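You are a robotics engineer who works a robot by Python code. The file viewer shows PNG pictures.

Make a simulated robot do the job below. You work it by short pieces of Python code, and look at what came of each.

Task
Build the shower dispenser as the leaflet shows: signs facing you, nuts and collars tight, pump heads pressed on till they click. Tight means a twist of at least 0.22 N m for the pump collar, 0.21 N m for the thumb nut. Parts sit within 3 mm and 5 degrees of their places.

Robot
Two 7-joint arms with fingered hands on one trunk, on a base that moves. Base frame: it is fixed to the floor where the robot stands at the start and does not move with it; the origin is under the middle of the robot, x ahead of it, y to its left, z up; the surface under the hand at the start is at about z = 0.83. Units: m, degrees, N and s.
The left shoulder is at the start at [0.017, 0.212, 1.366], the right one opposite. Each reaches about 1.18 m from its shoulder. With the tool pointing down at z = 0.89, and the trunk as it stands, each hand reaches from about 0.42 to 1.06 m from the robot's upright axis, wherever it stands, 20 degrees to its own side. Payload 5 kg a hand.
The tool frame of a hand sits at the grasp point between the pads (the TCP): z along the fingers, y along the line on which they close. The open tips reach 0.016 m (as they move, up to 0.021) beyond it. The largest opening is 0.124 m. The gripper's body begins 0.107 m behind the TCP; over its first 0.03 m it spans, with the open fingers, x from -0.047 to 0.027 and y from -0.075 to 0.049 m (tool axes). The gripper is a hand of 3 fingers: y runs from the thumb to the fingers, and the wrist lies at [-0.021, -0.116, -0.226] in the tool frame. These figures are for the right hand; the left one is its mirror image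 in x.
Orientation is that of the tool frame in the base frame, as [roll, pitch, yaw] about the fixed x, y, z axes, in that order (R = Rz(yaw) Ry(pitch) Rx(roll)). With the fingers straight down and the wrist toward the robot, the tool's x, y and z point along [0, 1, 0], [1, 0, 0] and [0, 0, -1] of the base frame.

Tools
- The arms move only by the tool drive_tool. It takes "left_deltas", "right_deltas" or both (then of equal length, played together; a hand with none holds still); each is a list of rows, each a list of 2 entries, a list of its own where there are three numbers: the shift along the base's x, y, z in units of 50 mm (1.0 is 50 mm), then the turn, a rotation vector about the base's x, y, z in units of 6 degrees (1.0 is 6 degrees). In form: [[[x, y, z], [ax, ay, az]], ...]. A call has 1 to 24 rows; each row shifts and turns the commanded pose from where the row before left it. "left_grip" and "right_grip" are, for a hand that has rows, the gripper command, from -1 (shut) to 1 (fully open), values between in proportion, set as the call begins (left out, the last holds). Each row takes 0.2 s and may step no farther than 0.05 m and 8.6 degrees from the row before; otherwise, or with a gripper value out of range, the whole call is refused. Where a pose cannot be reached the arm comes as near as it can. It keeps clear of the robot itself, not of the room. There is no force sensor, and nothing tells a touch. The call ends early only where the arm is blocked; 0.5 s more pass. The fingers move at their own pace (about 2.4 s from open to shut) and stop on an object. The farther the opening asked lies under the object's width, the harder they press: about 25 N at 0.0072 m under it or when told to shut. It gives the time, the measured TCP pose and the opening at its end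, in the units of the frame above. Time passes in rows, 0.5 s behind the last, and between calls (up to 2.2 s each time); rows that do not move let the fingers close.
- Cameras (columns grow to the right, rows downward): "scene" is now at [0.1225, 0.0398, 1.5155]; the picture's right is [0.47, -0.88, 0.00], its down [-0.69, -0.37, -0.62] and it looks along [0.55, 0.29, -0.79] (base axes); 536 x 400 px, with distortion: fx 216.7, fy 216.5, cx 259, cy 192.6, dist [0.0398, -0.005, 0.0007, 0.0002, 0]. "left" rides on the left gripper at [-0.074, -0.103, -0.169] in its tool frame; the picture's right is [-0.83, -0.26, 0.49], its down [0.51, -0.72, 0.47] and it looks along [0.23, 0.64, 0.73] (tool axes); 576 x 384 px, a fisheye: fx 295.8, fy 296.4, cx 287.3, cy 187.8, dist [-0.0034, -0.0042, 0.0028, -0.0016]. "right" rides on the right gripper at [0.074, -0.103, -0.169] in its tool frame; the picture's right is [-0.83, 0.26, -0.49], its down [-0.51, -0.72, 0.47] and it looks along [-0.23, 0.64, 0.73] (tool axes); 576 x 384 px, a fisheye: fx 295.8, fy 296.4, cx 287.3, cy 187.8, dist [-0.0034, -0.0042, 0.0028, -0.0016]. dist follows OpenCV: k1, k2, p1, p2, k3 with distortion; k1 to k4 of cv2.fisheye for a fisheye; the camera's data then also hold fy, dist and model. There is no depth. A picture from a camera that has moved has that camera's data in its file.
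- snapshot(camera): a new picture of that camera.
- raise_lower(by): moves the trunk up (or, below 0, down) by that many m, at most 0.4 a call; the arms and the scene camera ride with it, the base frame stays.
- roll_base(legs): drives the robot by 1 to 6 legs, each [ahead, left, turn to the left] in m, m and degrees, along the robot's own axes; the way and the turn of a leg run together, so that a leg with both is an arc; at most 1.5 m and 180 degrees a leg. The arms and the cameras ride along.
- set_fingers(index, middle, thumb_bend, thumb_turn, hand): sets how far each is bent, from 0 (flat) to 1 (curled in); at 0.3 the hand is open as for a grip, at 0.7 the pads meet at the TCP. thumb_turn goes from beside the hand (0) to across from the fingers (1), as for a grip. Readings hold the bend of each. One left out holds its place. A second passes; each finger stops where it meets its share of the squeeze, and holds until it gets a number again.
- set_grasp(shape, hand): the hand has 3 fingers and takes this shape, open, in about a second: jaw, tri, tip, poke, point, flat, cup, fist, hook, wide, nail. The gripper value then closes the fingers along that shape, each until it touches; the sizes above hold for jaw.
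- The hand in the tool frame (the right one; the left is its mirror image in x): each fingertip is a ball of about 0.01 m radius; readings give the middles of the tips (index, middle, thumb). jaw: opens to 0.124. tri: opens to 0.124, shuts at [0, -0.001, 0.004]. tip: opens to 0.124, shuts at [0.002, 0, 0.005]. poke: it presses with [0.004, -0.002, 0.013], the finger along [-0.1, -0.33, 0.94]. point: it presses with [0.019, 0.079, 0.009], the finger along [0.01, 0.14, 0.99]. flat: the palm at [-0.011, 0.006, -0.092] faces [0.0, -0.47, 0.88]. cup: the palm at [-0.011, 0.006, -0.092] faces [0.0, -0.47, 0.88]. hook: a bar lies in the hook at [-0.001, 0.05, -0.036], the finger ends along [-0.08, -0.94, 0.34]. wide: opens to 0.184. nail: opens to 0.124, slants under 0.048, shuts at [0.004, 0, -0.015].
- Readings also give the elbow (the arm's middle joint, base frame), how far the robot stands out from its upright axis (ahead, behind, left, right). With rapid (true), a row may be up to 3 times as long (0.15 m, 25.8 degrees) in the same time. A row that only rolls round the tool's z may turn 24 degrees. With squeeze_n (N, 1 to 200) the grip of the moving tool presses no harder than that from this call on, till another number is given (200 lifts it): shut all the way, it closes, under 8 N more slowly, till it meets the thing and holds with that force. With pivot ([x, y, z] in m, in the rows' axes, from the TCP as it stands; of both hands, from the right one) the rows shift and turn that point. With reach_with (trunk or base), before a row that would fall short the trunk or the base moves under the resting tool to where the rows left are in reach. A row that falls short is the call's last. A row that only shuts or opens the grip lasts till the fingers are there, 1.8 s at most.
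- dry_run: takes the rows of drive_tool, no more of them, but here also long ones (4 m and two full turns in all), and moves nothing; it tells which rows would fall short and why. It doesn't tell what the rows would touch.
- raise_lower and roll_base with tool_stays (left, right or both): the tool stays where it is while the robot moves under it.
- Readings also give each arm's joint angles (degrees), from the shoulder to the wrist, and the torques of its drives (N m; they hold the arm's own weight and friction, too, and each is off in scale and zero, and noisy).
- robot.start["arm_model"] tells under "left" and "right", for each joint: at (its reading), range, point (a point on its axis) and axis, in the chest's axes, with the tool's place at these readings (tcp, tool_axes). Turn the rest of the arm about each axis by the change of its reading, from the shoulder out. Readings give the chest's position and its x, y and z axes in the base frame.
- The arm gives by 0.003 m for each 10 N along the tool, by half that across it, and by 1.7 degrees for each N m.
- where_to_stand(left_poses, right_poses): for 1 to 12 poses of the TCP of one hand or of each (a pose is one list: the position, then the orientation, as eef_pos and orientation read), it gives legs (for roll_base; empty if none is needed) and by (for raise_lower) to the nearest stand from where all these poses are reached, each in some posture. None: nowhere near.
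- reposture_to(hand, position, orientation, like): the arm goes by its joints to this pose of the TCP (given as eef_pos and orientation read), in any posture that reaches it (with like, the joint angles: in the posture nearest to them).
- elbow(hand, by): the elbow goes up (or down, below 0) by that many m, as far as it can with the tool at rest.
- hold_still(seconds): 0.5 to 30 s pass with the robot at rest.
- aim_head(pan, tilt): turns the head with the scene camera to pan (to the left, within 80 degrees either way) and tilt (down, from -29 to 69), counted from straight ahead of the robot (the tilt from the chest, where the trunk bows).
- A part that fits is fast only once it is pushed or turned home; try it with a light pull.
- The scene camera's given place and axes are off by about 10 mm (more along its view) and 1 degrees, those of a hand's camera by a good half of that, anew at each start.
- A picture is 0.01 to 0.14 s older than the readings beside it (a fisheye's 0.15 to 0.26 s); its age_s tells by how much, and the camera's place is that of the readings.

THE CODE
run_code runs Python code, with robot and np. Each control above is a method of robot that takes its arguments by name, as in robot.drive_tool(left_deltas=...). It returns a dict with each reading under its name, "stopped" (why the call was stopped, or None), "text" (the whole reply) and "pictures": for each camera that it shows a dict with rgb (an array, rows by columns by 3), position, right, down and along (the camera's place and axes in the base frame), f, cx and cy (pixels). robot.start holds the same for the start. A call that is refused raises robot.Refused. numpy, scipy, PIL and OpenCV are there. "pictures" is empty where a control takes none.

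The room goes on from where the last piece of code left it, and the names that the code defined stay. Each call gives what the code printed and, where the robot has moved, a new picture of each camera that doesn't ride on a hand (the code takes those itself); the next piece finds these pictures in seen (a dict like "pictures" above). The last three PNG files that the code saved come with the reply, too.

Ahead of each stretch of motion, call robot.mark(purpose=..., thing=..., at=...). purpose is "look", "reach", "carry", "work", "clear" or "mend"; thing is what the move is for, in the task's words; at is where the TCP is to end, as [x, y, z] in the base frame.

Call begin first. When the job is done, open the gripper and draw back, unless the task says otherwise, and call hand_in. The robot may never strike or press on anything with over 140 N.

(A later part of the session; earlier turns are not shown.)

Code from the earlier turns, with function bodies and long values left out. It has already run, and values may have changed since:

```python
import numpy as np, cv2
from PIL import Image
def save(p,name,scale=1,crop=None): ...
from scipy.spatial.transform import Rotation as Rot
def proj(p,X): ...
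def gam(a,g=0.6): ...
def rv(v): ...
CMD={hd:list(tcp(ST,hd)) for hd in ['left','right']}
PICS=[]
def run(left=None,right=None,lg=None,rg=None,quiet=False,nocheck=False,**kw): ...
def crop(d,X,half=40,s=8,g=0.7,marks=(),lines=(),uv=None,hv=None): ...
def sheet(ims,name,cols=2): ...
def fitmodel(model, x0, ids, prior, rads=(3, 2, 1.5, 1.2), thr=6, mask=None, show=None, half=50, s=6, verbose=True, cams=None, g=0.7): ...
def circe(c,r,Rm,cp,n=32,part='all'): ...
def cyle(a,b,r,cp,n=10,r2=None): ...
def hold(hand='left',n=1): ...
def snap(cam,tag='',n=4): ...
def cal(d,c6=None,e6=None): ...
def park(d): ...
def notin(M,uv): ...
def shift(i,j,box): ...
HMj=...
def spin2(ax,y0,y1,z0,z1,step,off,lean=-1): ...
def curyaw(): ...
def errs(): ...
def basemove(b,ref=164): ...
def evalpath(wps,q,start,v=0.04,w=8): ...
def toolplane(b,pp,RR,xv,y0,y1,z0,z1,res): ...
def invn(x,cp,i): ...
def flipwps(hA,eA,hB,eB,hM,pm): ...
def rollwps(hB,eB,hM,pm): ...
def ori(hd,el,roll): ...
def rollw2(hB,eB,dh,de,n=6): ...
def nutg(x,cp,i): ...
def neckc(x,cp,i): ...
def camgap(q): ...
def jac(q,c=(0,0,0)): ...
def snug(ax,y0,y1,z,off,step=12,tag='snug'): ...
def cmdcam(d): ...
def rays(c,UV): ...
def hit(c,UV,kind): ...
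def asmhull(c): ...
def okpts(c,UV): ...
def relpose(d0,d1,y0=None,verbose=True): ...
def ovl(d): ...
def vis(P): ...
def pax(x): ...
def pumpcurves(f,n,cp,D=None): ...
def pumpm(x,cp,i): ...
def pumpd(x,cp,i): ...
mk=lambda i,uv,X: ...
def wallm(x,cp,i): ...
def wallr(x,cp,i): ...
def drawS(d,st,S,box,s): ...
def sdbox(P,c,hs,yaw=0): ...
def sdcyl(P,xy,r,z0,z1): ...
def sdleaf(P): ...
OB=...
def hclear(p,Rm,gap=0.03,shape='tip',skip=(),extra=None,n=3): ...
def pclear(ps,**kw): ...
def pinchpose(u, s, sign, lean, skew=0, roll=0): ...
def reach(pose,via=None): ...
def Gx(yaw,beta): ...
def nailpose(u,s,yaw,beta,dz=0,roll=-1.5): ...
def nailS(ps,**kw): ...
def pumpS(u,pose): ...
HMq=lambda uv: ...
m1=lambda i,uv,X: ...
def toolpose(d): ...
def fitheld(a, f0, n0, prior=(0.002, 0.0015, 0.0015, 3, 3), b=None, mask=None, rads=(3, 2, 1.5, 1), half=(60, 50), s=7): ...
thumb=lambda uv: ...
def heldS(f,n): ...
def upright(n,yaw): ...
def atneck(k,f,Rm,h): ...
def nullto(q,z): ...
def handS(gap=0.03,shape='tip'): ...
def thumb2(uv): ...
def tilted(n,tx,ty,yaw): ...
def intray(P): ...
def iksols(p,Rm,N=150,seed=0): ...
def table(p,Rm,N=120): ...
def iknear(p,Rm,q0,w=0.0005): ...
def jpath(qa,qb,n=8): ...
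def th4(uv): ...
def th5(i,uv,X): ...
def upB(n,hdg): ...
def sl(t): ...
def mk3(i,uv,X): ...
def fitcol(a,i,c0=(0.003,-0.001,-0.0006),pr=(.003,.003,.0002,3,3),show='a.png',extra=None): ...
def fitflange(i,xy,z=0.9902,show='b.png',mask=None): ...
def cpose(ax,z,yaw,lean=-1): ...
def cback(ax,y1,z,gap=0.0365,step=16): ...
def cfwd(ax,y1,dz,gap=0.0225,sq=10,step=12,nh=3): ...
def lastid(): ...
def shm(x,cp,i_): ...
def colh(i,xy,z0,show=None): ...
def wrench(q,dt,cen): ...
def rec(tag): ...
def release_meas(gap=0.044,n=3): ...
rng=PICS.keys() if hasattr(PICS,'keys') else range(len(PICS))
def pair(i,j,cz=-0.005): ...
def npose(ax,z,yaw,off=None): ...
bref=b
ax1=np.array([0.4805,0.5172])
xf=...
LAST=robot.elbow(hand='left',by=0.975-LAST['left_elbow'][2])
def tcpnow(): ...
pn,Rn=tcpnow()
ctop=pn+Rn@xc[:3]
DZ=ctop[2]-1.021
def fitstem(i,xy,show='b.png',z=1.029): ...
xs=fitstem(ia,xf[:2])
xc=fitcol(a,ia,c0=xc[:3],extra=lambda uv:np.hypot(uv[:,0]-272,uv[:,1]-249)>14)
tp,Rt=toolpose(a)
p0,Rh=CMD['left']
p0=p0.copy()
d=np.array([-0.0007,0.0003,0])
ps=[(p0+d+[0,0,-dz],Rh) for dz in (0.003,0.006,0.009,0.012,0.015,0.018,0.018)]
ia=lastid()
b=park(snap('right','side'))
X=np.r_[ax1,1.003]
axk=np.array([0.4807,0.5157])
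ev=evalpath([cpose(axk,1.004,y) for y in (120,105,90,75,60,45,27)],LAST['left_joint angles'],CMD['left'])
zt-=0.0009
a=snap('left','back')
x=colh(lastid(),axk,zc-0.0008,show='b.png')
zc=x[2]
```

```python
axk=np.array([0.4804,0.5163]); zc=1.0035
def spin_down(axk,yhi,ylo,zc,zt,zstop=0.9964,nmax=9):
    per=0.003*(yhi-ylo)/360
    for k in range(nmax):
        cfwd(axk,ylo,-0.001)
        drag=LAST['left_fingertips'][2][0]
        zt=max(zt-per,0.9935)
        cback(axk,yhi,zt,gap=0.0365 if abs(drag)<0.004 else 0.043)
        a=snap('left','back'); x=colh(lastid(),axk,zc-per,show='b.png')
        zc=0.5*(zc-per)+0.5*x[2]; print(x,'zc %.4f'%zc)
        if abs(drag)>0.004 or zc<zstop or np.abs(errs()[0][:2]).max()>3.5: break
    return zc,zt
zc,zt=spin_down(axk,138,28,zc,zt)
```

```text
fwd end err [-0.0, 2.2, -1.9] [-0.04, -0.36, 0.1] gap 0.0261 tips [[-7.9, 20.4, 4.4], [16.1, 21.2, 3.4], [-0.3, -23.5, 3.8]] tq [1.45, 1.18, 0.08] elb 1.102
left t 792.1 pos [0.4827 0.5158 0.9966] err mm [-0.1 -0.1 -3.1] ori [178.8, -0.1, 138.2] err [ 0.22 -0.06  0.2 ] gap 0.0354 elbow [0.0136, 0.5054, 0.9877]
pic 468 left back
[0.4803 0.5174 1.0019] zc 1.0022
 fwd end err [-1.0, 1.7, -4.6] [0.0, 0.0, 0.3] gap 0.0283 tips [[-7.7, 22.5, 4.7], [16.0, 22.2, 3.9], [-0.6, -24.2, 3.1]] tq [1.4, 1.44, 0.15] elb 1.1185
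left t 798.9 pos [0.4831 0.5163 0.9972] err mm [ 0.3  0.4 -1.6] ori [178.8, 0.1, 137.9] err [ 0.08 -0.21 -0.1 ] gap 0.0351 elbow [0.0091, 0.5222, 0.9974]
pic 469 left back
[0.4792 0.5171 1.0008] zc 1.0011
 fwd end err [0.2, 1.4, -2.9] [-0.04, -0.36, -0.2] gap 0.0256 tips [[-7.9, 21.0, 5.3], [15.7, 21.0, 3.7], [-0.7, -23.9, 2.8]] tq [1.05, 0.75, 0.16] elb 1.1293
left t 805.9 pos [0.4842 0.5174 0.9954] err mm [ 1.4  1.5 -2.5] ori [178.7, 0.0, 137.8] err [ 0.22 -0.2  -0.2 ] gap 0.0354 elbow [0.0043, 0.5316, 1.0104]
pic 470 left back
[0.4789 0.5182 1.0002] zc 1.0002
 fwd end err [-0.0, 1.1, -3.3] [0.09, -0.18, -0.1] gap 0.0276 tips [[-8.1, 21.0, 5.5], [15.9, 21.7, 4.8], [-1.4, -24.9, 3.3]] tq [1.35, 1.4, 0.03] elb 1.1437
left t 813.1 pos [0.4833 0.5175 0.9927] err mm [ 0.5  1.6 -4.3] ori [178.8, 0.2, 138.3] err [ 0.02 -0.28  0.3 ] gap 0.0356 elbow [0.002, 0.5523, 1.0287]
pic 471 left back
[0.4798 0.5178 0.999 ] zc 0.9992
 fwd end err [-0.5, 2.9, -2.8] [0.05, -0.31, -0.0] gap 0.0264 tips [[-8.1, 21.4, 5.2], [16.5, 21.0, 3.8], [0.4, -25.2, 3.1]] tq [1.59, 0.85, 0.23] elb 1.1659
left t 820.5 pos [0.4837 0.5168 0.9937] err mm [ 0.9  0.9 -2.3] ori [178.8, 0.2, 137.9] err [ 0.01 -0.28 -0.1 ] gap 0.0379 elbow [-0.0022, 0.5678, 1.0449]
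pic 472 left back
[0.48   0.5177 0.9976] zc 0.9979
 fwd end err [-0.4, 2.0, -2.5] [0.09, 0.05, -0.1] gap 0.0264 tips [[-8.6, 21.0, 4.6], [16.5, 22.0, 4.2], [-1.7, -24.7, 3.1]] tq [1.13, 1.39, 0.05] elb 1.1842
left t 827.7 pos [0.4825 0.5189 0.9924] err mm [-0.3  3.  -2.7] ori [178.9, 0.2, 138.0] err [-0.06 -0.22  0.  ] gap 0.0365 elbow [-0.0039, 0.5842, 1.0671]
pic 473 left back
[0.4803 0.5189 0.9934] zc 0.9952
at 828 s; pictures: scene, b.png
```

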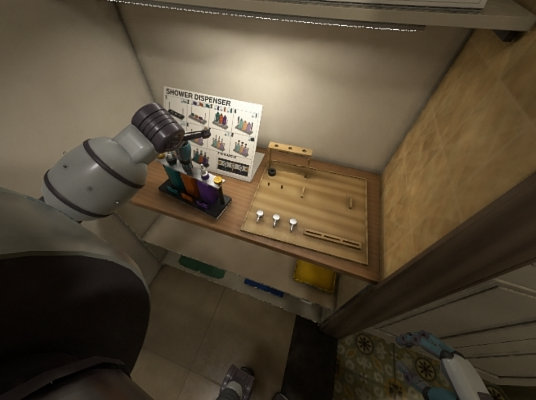

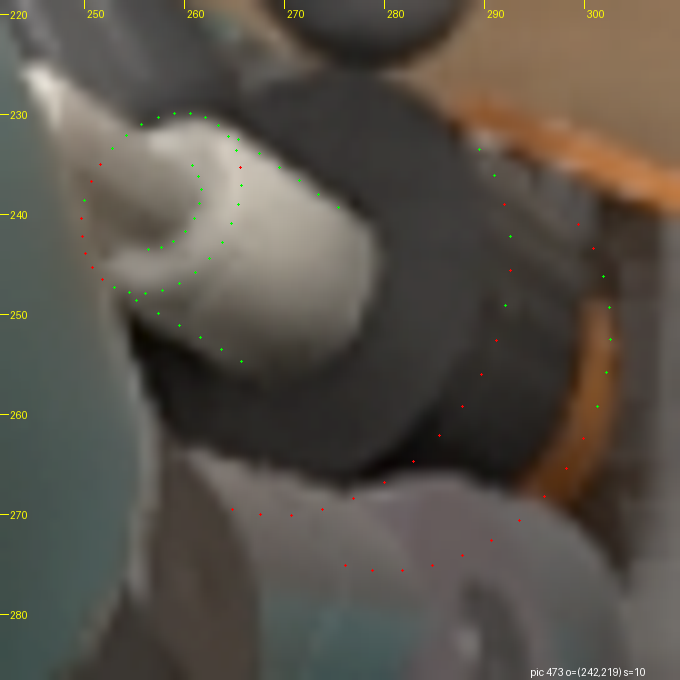

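```python
def colh(i,xy,z0,show=None):
    def m(x,cp,i_):
        c=np.r_[x[:2],x[2]]
        return [circe(np.r_[x[:2],1.0127],0.0066,np.eye(3),cp,n=30),circe(c,0.0166,np.eye(3),cp,n=40,part='near'),circe(c,0.0068,np.eye(3),cp,n=30,part='near'),circe(np.r_[x[:2],1.0127],0.0034,np.eye(3),cp,n=20,part='near')]+cyle(np.r_[x[:2],1.011],np.r_[x[:2],x[2]+0.002],0.0066,cp,n=6)
    def mk_(i_,uv,X): return (uv[:,1]<262)&(uv[:,0]>244.5+(uv[:,1]-222)*0.33)
    return fitmodel(m,np.r_[xy,z0],[i],prior=np.array([.002,.002,.003]),mask=mk_,rads=(2.5,1.5,1),thr=2.5,show=show,half=34,s=10,verbose=False)
for i,z in ((433,.997),(435,.9955),(440,.9955),(448,.9955)): print(i,colh(i,np.array([0.4807,0.5897]),z))
for i,z in ((471,.999),(472,.998),(473,.997)): print(i,colh(i,np.array([0.480,0.5178]),z))
zt=0.9948
for k in range(3):
    cfwd(axk,28,-0.0005)
    drag=LAST['left_fingertips'][2][0]; lag=errs()[1][2]
    seated=abs(drag)>0.0038 or lag>0.55
    cback(axk,138 if not seated else 125,zt,gap=0.043 if seated else 0.0365)
    a=snap('left','back'); x=colh(lastid(),axk+[0,0.001],0.996,show='b.png'); print(x)
    if seated or x[2]<0.9957: break
```

```text
433 [0.4804 0.5892 0.9963]
435 [0.4806 0.5901 0.9944]
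440 [0.4798 0.5893 0.9947]
448 [0.4807 0.5904 0.9949]
471 [0.4797 0.5179 0.9982]
472 [0.48   0.5177 0.9965]
473 [0.4804 0.5189 0.996 ]
 fwd end err [0.3, 2.3, -3.1] [0.23, -0.22, 0.2] gap 0.0266 tips [[-8.6, 22.2, 4.4], [14.1, 22.4, 3.2], [0.1, -24.6, 3.3]] tq [1.71, 0.99, 0.19] elb 1.2046
left t 834.9 pos [0.4825 0.5177 0.9923] err mm [-0.3  1.8 -2.5] ori [179.1, 0.0, 138.2] err [-0.07  0.07  0.2 ] gap 0.0353 elbow [-0.0064, 0.6009, 1.0857]
pic 474 left back
[0.4808 0.5189 0.9947]
at 835 s; pictures: scene, b.png
```

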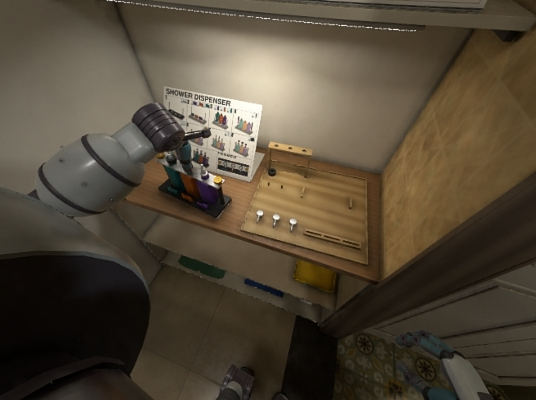

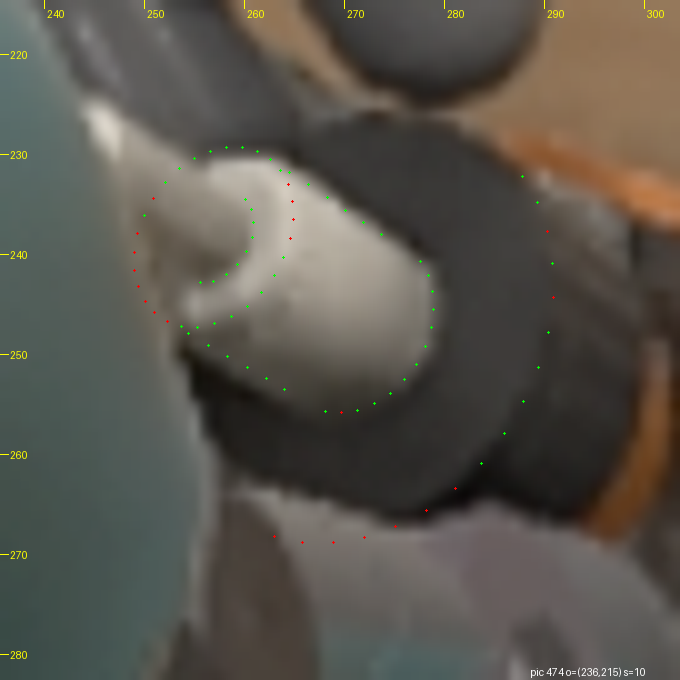

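```python
def tighten(ax,z,ylo,off,step=22,need=2):
    global bref
    bref=park(snap('right','side',n=2))
    y=curyaw()
    run(left=hold('left',4),lg=-1,squeeze_n=25,quiet=True); rec('grip'); base=errs()[1][2]
    cnt=0
    while y>ylo+5:
        y1=max(y-step,ylo)
        run(left=spin2(ax,y,y1,z,z,8,off),quiet=True); b=rec('firm'); y=y1
        if errs()[1][2]>max(base,0.1)+0.4: cnt+=1
        if cnt>=need or np.abs(basemove(b,bref['id'])).max()>0.45 or np.abs(errs()[0][:2]).max()>6: break
    return cnt
offk=np.array([0.0017,-0.0013,0.0])
cnt=tighten(axk,zt,30,offk); print(cnt)
a=snap('left','firm')
sheet([crop(a,np.r_[axk,0.99],45,10,g=0.6)],'b.png',cols=1)
```

```text
pic 475 right side
pic 476 right side
grip yaw 138 err [-0.2, 1.9, -3.0] [-0.01, 0.14, 0.1] gap 0.0264 tips [[-8.4, 20.4, 3.6], [15.9, 20.1, 5.3], [0.1, -24.0, 2.7]] tq [-1.04, 0.44, 0.2] base [0.03 0.11]
pic 477 right side
firm yaw 116 err [0.1, 1.1, -3.1] [0.14, 0.18, -0.1] gap 0.0247 tips [[-8.2, 20.1, 3.6], [16.4, 18.7, 3.4], [-1.6, -24.5, 3.1]] tq [-0.8, 0.74, 0.16] base [0.03 0.02]
pic 478 right side
firm yaw 94 err [-0.1, 0.7, -3.3] [-0.2, -0.01, 0.3] gap 0.0245 tips [[-8.5, 20.7, 3.7], [16.4, 18.7, 3.4], [-0.4, -23.6, 2.9]] tq [-0.39, 1.29, 0.26] base [0.26 0.53]
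0
pic 479 left firm
at 839 s; pictures: scene, b.png
```

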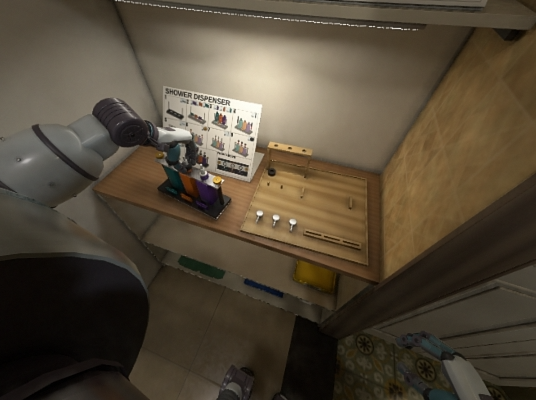

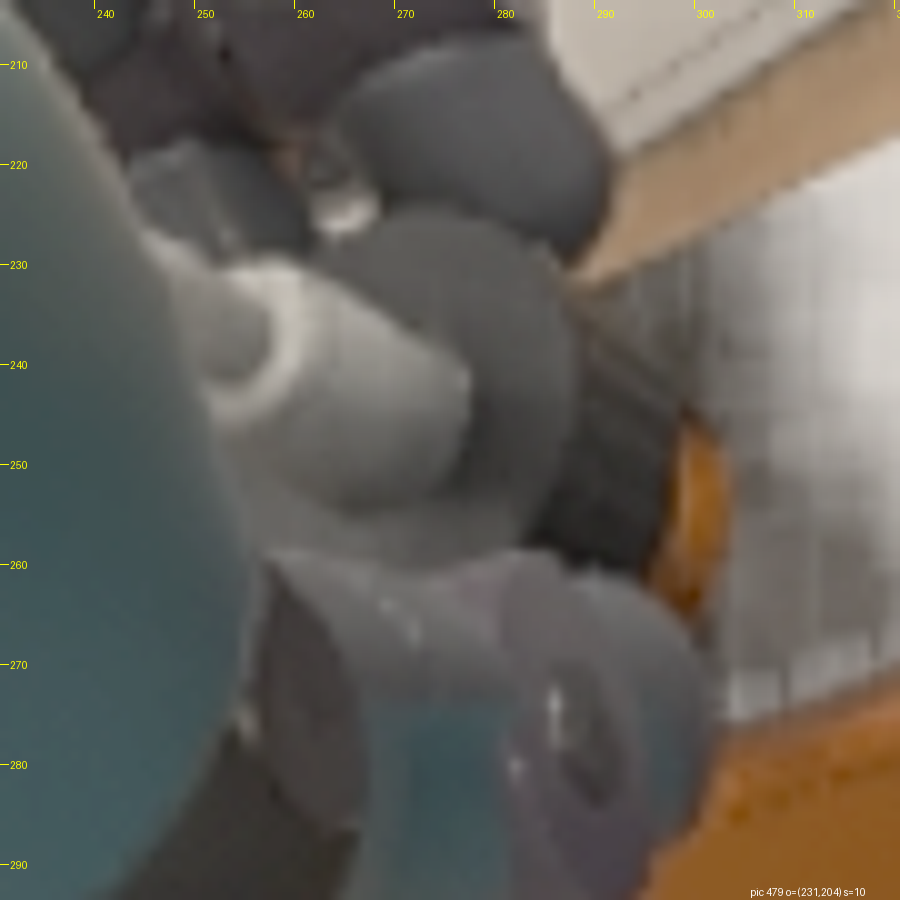

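```python
b=park(snap('right','side',n=6))
print(basemove(b,bref['id']),basemove(b,465),basemove(b,438),basemove(b,361))
for box in ((10,88,26,108),(68,90,84,106),(150,30,220,90),(60,5,110,45)):
    print(box,np.round(shift(bref['id'],b['id'],box),2),np.round(shift(361,b['id'],box),2))
sheet([Image.fromarray(gam(PICS[i]['rgb'],0.7)).crop((0,0,110,120)).resize((880,960),Image.BICUBIC) for i in (361,b['id'])],'a.png',cols=2)
```

```text
pic 480 right side
[0.17 0.06] [0.06 0.16] [0.29 0.07] [0.25 0.19]
(10, 88, 26, 108) [ 0.17 -0.88] [ 0.25 -0.96]
(68, 90, 84, 106) [ 0.06 -0.76] [ 0.19 -1.03]
(150, 30, 220, 90) [ 0.33 -0.95] [ 0.32 -1.12]
(60, 5, 110, 45) [ 0.25 -0.64] [ 0.19 -0.95]
at 839 s; pictures: a.png
```

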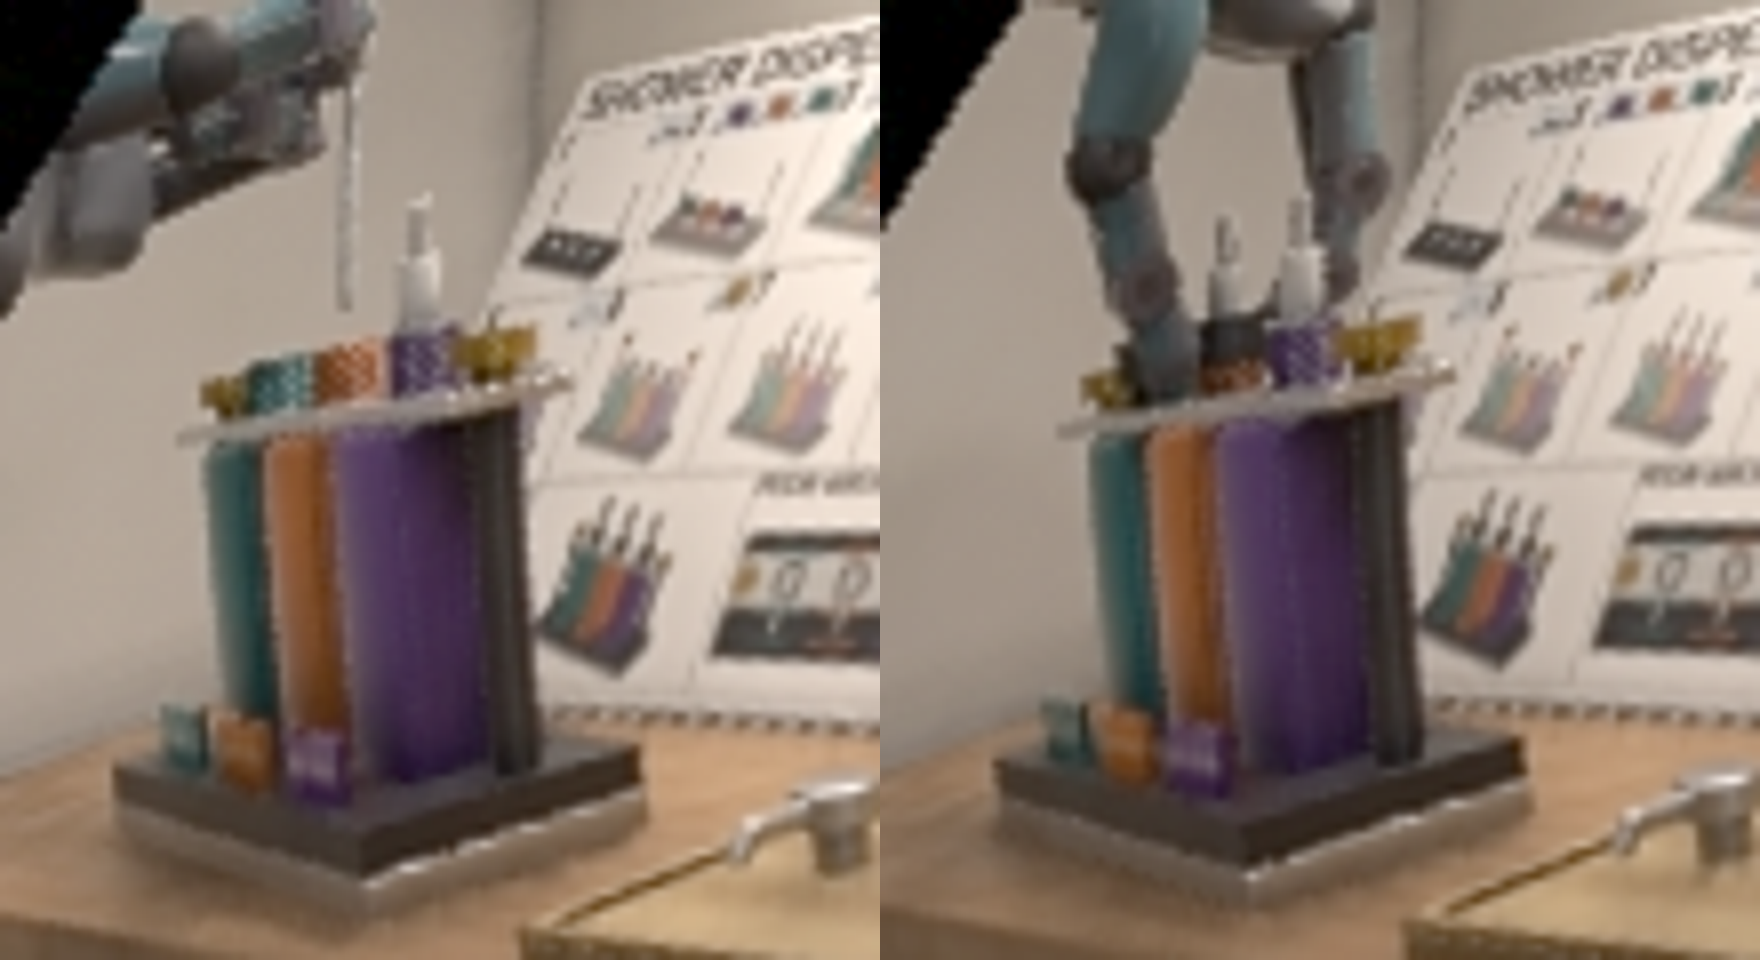

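```python
def relbase(b,ref):
    bg=np.array(shift(ref,b['id'],(60,5,110,45)))[0]
    return np.round(np.array(basemove(b,ref))-bg,2)
def turn_on(ax,z,ylo,off,step=22,need=2,base=0.1):
    y=curyaw(); cnt=0
    while y>ylo+5:
        y1=max(y-step,ylo)
        run(left=spin2(ax,y,y1,z,z,8,off),quiet=True); b=rec('firm'); y=y1
        if errs()[1][2]>base+0.4: cnt+=1
        if cnt>=need or np.abs(relbase(b,bref['id'])).max()>0.6 or np.abs(errs()[0][:2]).max()>6: break
    return cnt
cnt=turn_on(axk,zt,28,offk); print(cnt)
a=snap('left','firm')
sheet([crop(a,np.r_[axk,0.99],45,10,g=0.6)],'b.png',cols=1)
```

```text
pic 481 right side
firm yaw 72 err [0.9, 1.6, -1.5] [-0.06, -0.19, -0.1] gap 0.0239 tips [[-8.5, 20.7, 3.7], [16.4, 18.7, 3.4], [-0.4, -23.6, 2.9]] tq [0.02, 1.75, 0.19] base [0.   0.23]
pic 482 right side
firm yaw 50 err [-0.2, 1.9, -2.9] [0.03, -0.28, 0.3] gap 0.0238 tips [[-8.5, 20.7, 3.7], [16.4, 18.7, 3.4], [-0.4, -23.6, 2.9]] tq [0.63, 1.68, 0.09] base [0.   0.04]
pic 483 right side
firm yaw 28 err [0.5, 1.1, -2.7] [-0.21, -0.45, 0.1] gap 0.0237 tips [[-8.5, 20.7, 3.7], [16.4, 18.7, 3.4], [-0.4, -23.6, 2.9]] tq [1.19, 0.44, 0.23] base [ 0.02 -0.01]
0
pic 484 left firm
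at 842 s; pictures: scene, b.png
```

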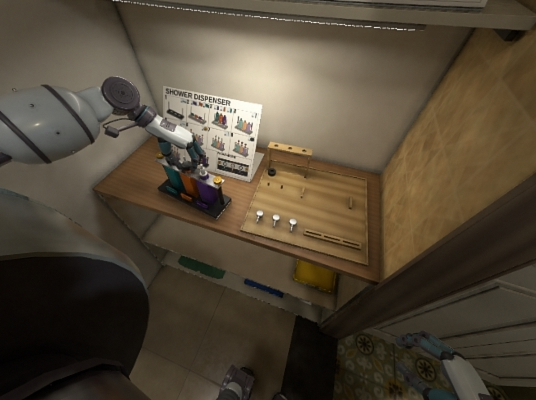

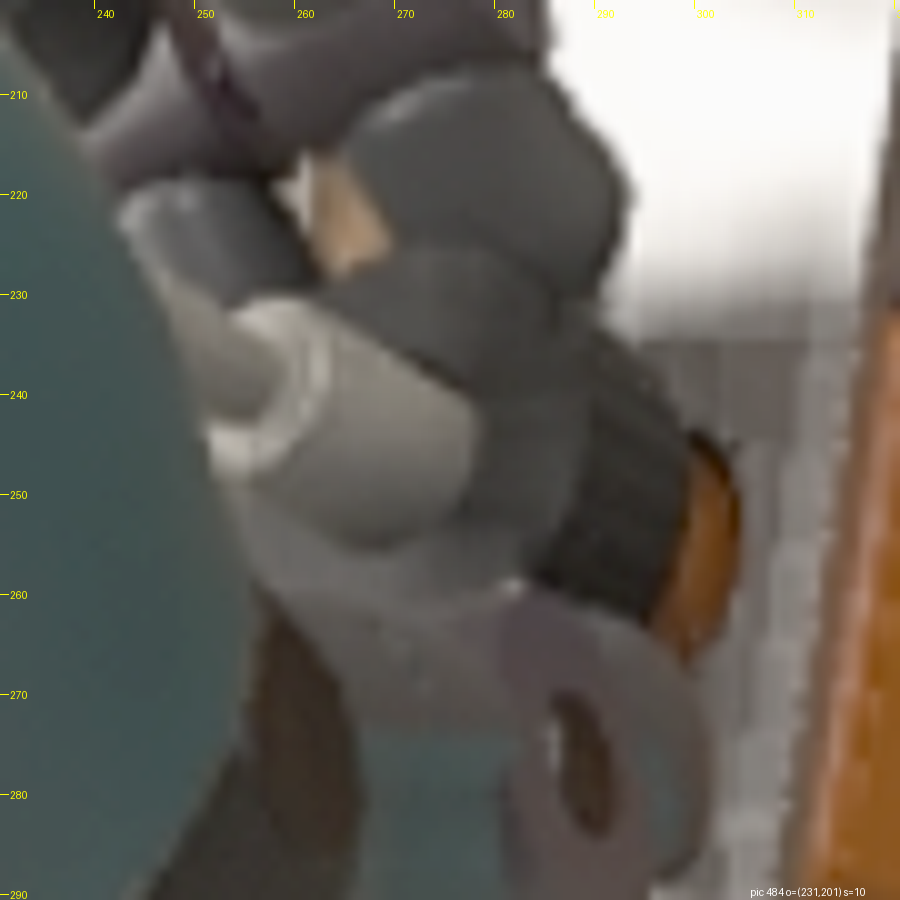

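```python
cback(axk,138,zt,gap=0.0375)
a=snap('left','back'); ia=lastid(); x=colh(ia,axk+[0,0.001],0.995,show='b.png'); print(x)
b=park(snap('right','side'))
X=np.r_[axk,0.99]
sheet([crop(PICS[i],X,36,12,g=0.55) for i in (473,474,ia)]+[crop(b,X,22,20)],'a.png',cols=2)
```

```text
left t 845.5 pos [0.4824 0.5178 0.9929] err mm [-0.1  1.7 -1.9] ori [178.9, 0.1, 138.3] err [ 0.01 -0.14  0.3 ] gap 0.0385 elbow [-0.0077, 0.6191, 1.1169]
pic 485 left back
[0.4796 0.5179 0.9937]
pic 486 right side
at 845 s; pictures: scene, b.png, a.png
```

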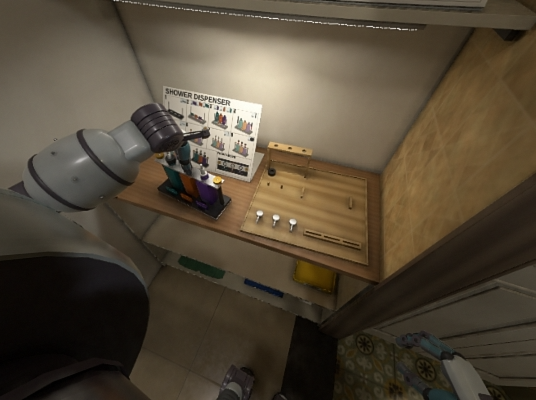

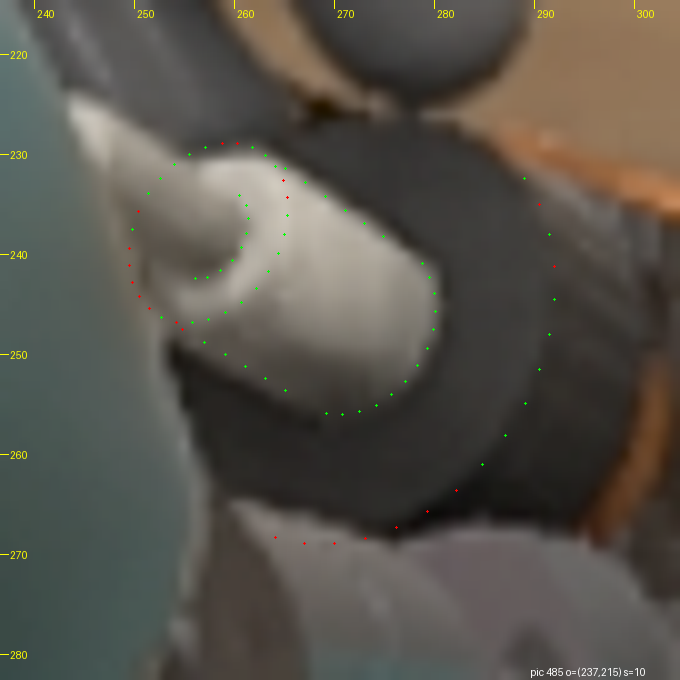

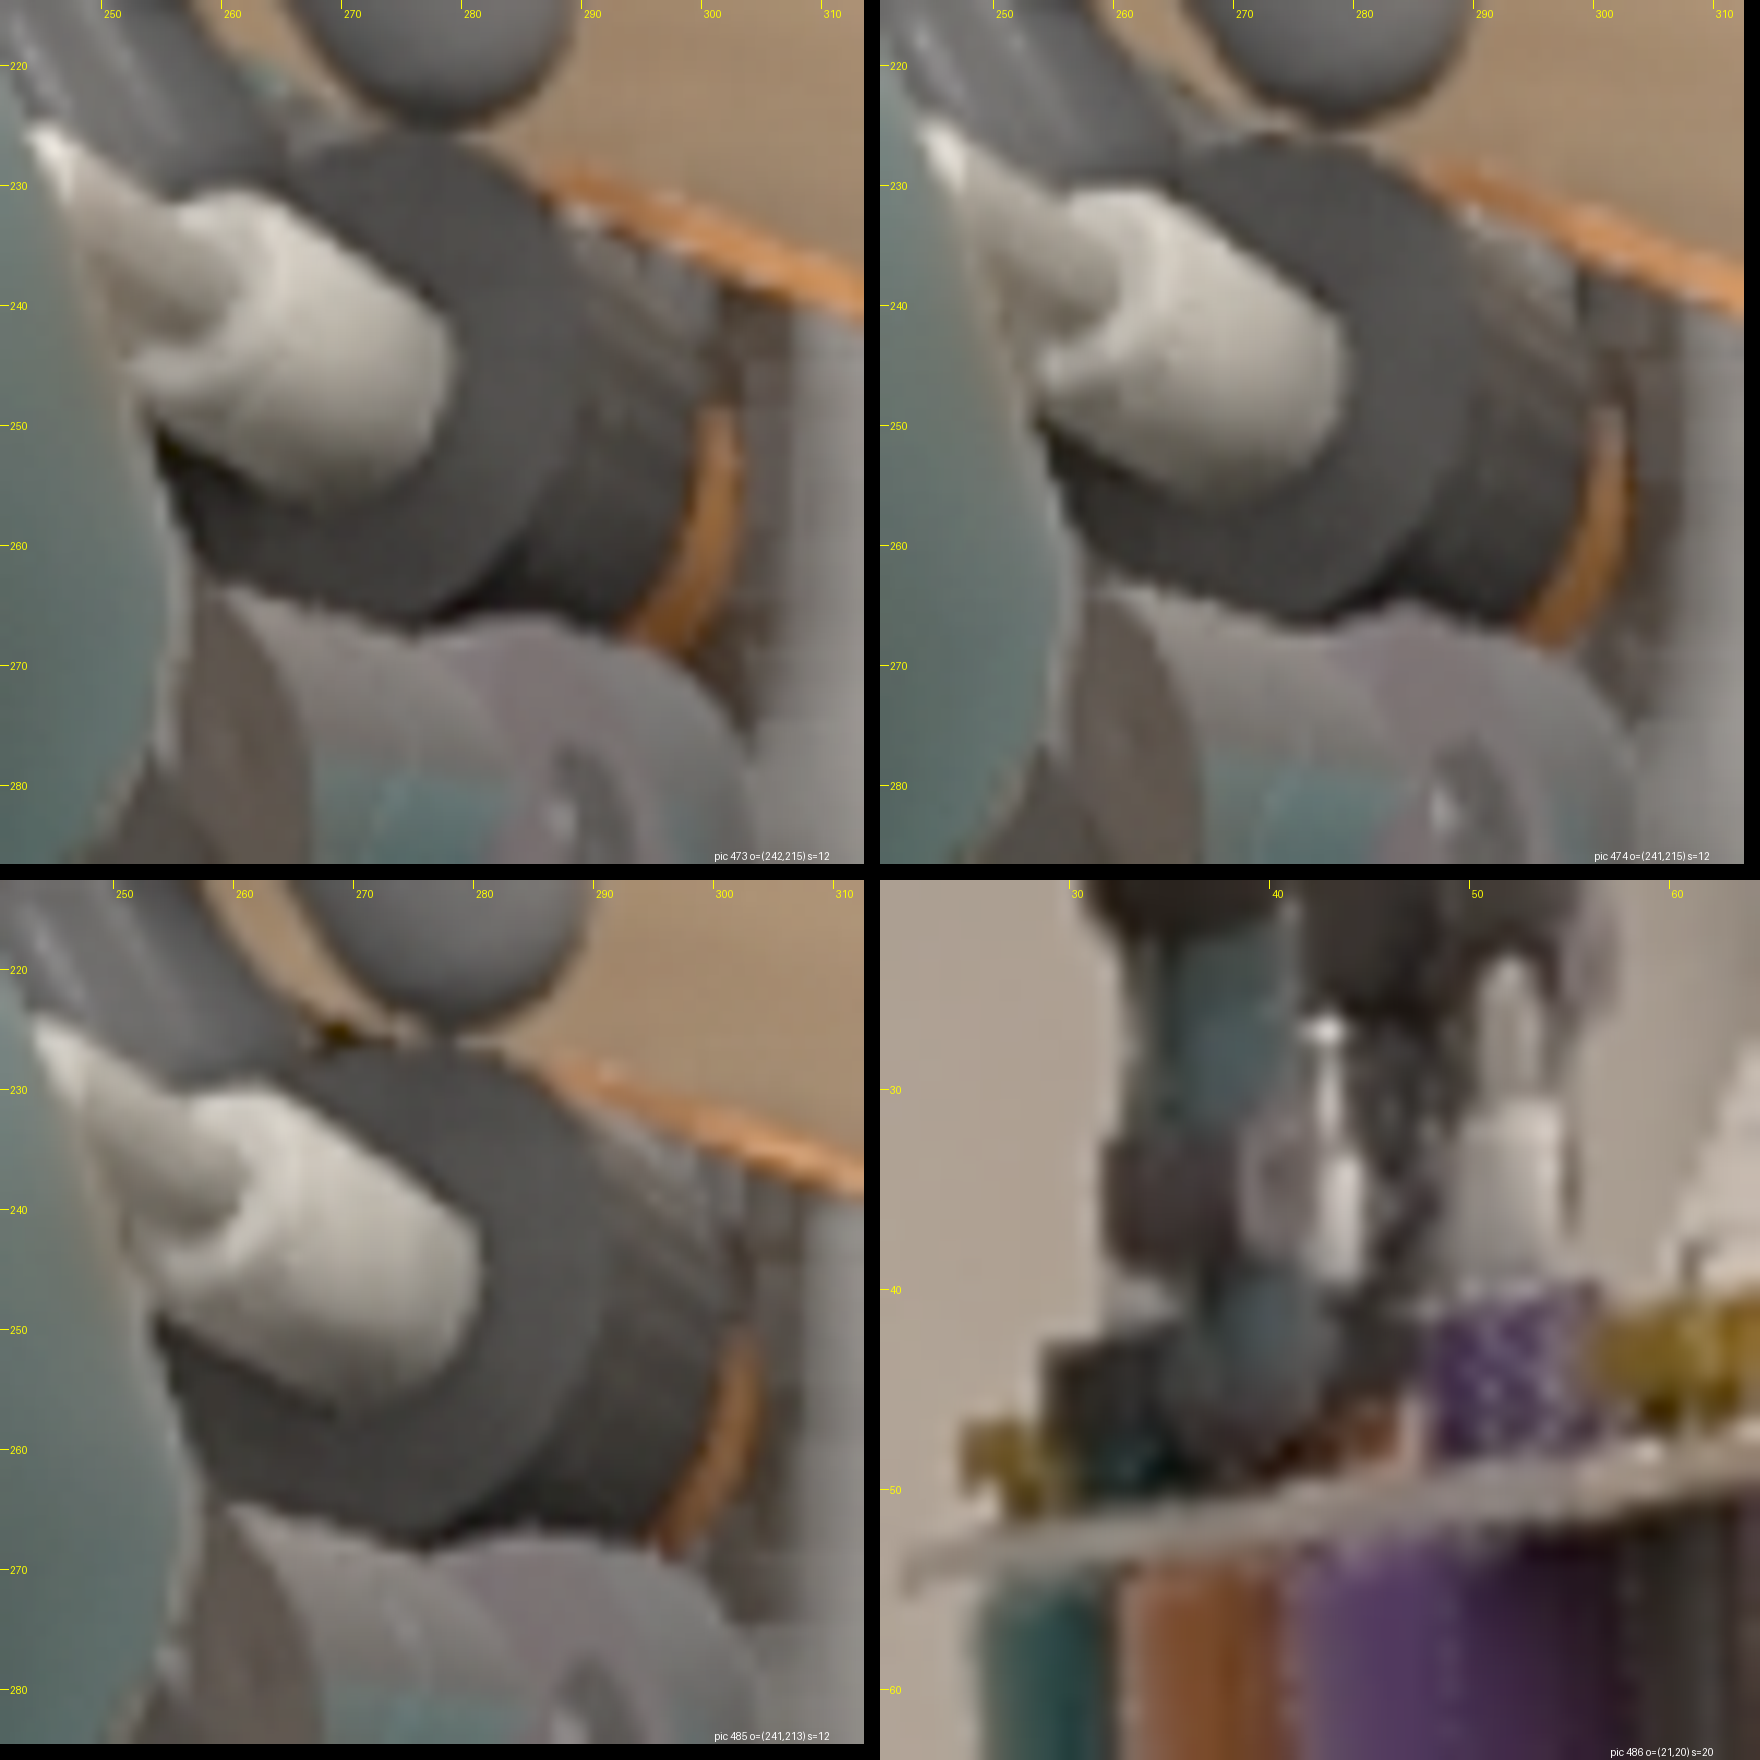

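```python
bref=park(snap('right','side',n=2))
run(left=hold('left',4),lg=-1,squeeze_n=25,quiet=True); rec('grip')
cnt=turn_on(axk,zt,28,offk,base=0.15); print(cnt)
a=snap('left','firm')
sheet([crop(a,np.r_[axk,0.99],45,10,g=0.6)],'b.png',cols=1)
```

```text
pic 487 right side
pic 488 right side
grip yaw 138 err [0.3, 1.5, -2.9] [0.21, 0.08, -0.0] gap 0.0269 tips [[-10.3, 21.8, 5.3], [15.3, 20.6, 4.2], [0.3, -24.6, 3.1]] tq [-1.17, 0.36, 0.23] base [0.02 0.  ]
pic 489 right side
firm yaw 116 err [0.1, 2.2, -2.7] [-0.04, 0.09, -0.3] gap 0.0259 tips [[-8.6, 21.3, 3.4], [15.5, 19.6, 3.8], [-2.0, -24.2, 2.2]] tq [-1.45, 1.38, 0.34] base [0.13 0.26]
pic 490 right side
firm yaw 94 err [0.3, 3.4, -2.5] [0.3, 0.02, 0.1] gap 0.0258 tips [[-8.6, 21.3, 3.4], [15.8, 18.5, 4.6], [-4.8, -23.2, 2.5]] tq [-0.7, 1.55, 0.21] base [-0.01  0.01]
pic 491 right side
firm yaw 72 err [0.8, 3.5, -2.1] [0.06, -0.13, 0.3] gap 0.0248 tips [[-8.0, 22.6, 4.0], [15.7, 18.3, 4.9], [-4.7, -21.8, 2.9]] tq [0.54, 1.85, 0.0] base [-0.09  0.09]
pic 492 right side
firm yaw 50 err [-0.5, 0.3, -2.8] [0.17, -0.27, 0.6] gap 0.0252 tips [[-8.7, 19.1, 3.5], [16.3, 19.9, 4.5], [-3.2, -22.3, 3.1]] tq [0.46, 1.71, -0.24] base [0.04 0.31]
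pic 493 right side
firm yaw 28 err [-0.9, 3.5, -3.4] [-0.04, -0.14, 1.1] gap 0.0238 tips [[-10.4, 21.0, 3.7], [16.3, 19.9, 4.5], [0.6, -22.4, 3.0]] tq [1.05, 1.58, -0.38] base [0.   0.35]
2
pic 494 left firm
at 853 s; pictures: scene, b.png
```

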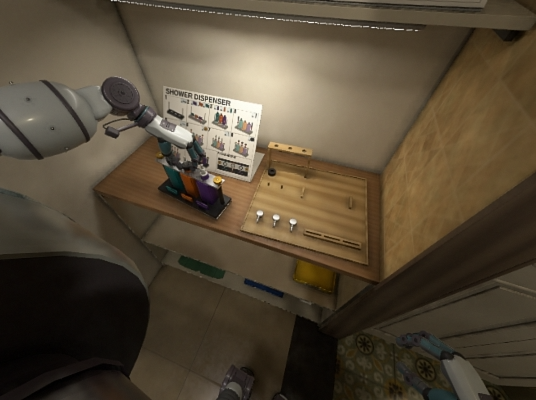

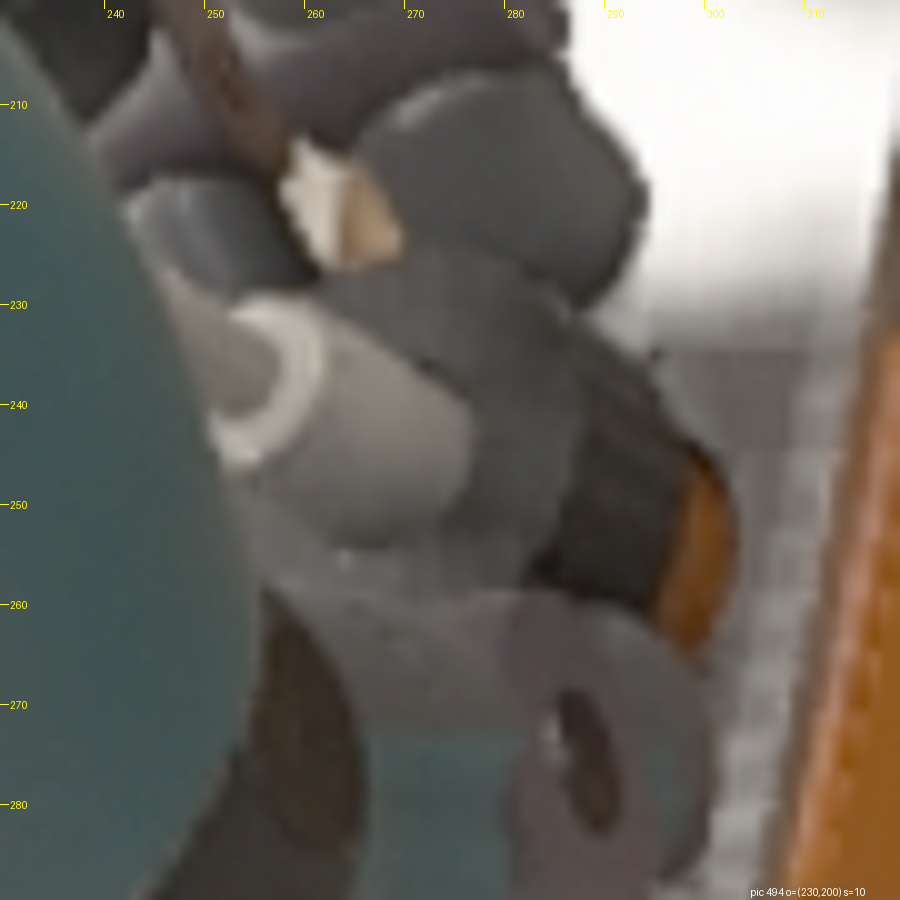

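```python
robot.mark(purpose='clear',thing='pump collar',at=(CMD['left'][0]+[0,0,0.08]).round(4).tolist())
a0,a1=release_meas(0.039)
print(errs(),LAST['left_fingertips'],LAST['left_joint angles'])
pair(a0['id'],a1['id'])
try: print(relpose(a0,a1))
except Exception as ex: print('relpose',ex)
save(a1,'a.png',2)
```

```text
pic 495 left loaded
pic 496 left unloaded
ori [178.9  -0.1  29.1] [178.9  -0.1  28. ] dp [ 1.4 -1.8  1.2] dq [ 0.9  0.4 -1.  -0.3  0.7 -0.2 -1. ]
dtq [ 2.74  1.62  1.54 -0.41 -0.09  1.31 -0.61] Fx,Fy,Mz [ 6.29 -0.72 -0.54]
(array([ 0.5,  1.7, -2.2]), array([-0.04, -0.14, -0.  ])) [[-0.0088, 0.0303, 0.0054], [0.0149, 0.0287, 0.0047], [0.0002, -0.0308, 0.0033]] [-15.2, 76.3, 18.0, 105.2, 108.6, -63.3, -60.6]
495 496 dt [ 2.74  1.62  1.54 -0.41 -0.09  1.31 -0.61] dq [-0.9 -0.4  1.   0.3 -0.7  0.2  1. ] 
    F [ 6.2 -0.4  0.3] M [-0.01 -0.   -0.53] sdMz 0.13
495 -> 496 mm [ 1.   -0.33 -0.08] deg [ 0.02  0.08 -2.41] sd 0.013 {'floor': 195, 'tray': 11} med 0.04
[ 0.9968 -0.3277 -0.0808  0.0246  0.075  -2.407 ]
at 855 s; pictures: scene, a.png
```

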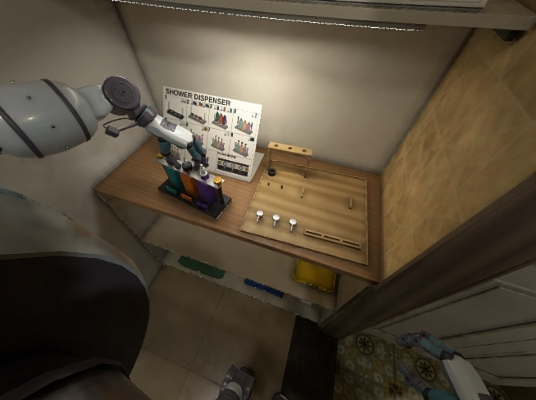

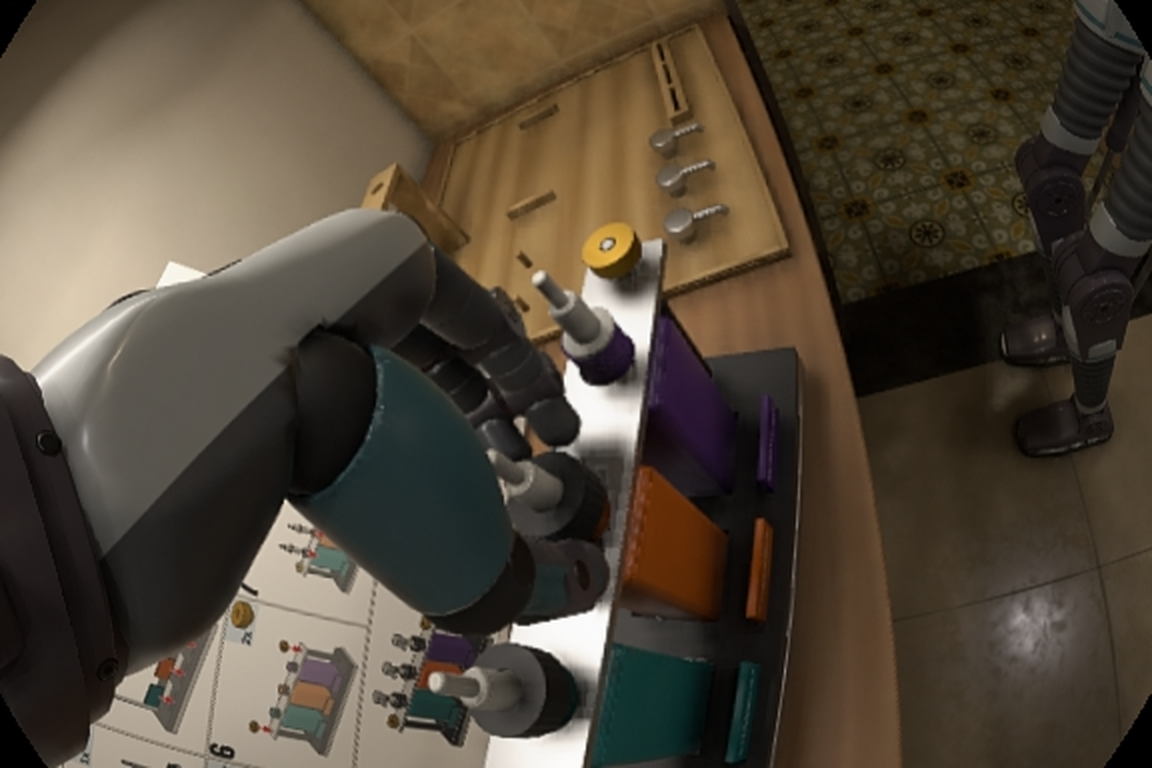

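```python
OB['colM']=lambda P: sdcyl(P,(0.4804,0.5175),0.0166,0.979,0.9956)
del OB['col3']
Xr=np.array([0.745,0.31,0.89])
cands=[]
for i in rng if False else (PICS.keys() if hasattr(PICS,'keys') else range(len(PICS))):
    d=PICS[i]
    if d.get('cam')!='left' or i<60: continue
    c=cal(d); X=np.array([[0.736,0.333,0.84],[0.736,0.333,0.96],[0.72,0.307,0.85]]); uv=proj(c,X); dist=np.linalg.norm(Xr-c['position'])
    if (Xr-c['position'])@np.array(c['along'])>0 and (uv[:,0]>30).all() and (uv[:,0]<550).all() and (uv[:,1]>8).all() and (uv[:,1]<375).all() and notin(HMj,uv).all(): cands.append((round(float(dist),3),i,np.round(c['position'],2).tolist()))
for c_ in sorted(cands)[:25]: print(c_)
```

```text
(0.394, 343, [0.46, 0.36, 1.16])
(0.405, 183, [0.46, 0.25, 1.17])
(0.406, 181, [0.46, 0.25, 1.17])
(0.411, 179, [0.46, 0.26, 1.18])
(0.413, 193, [0.44, 0.26, 1.16])
(0.414, 196, [0.43, 0.26, 1.16])
(0.414, 198, [0.44, 0.26, 1.16])
(0.414, 200, [0.43, 0.26, 1.16])
(0.414, 287, [0.45, 0.38, 1.17])
(0.417, 210, [0.43, 0.26, 1.16])
(0.418, 213, [0.43, 0.26, 1.16])
(0.419, 202, [0.43, 0.26, 1.16])
(0.419, 204, [0.43, 0.26, 1.16])
(0.419, 206, [0.43, 0.26, 1.16])
(0.419, 208, [0.43, 0.26, 1.16])
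(0.419, 216, [0.43, 0.26, 1.16])
(0.42, 60, [0.63, 0.03, 1.18])
(0.427, 288, [0.45, 0.39, 1.19])
(0.431, 286, [0.45, 0.38, 1.19])
(0.441, 219, [0.4, 0.28, 1.16])
(0.441, 222, [0.4, 0.28, 1.16])
(0.449, 129, [0.35, 0.3, 1.11])
(0.451, 231, [0.38, 0.29, 1.16])
(0.458, 87, [0.37, 0.35, 1.15])
(0.459, 85, [0.37, 0.35, 1.15])
at 855 s; pictures: none, as the robot has not moved
```

```python
Rr=rv([0,0,10.5]); cr=np.array([0.766,0.259,0.0])
def rk(u,v,z): return cr+Rr@[u,v,z]
mk2=[rk(u,v,z) for u in (-0.016,0.016) for v in (-0.081,0.081) for z in (0.838,0.963)]
sheet([crop(PICS[i],np.array([0.755,0.28,0.9]),85,5,marks=mk2,g=0.6) for i in (343,183,60,448)],'a.png',cols=2)
```

```text
at 855 s; pictures: a.png
```

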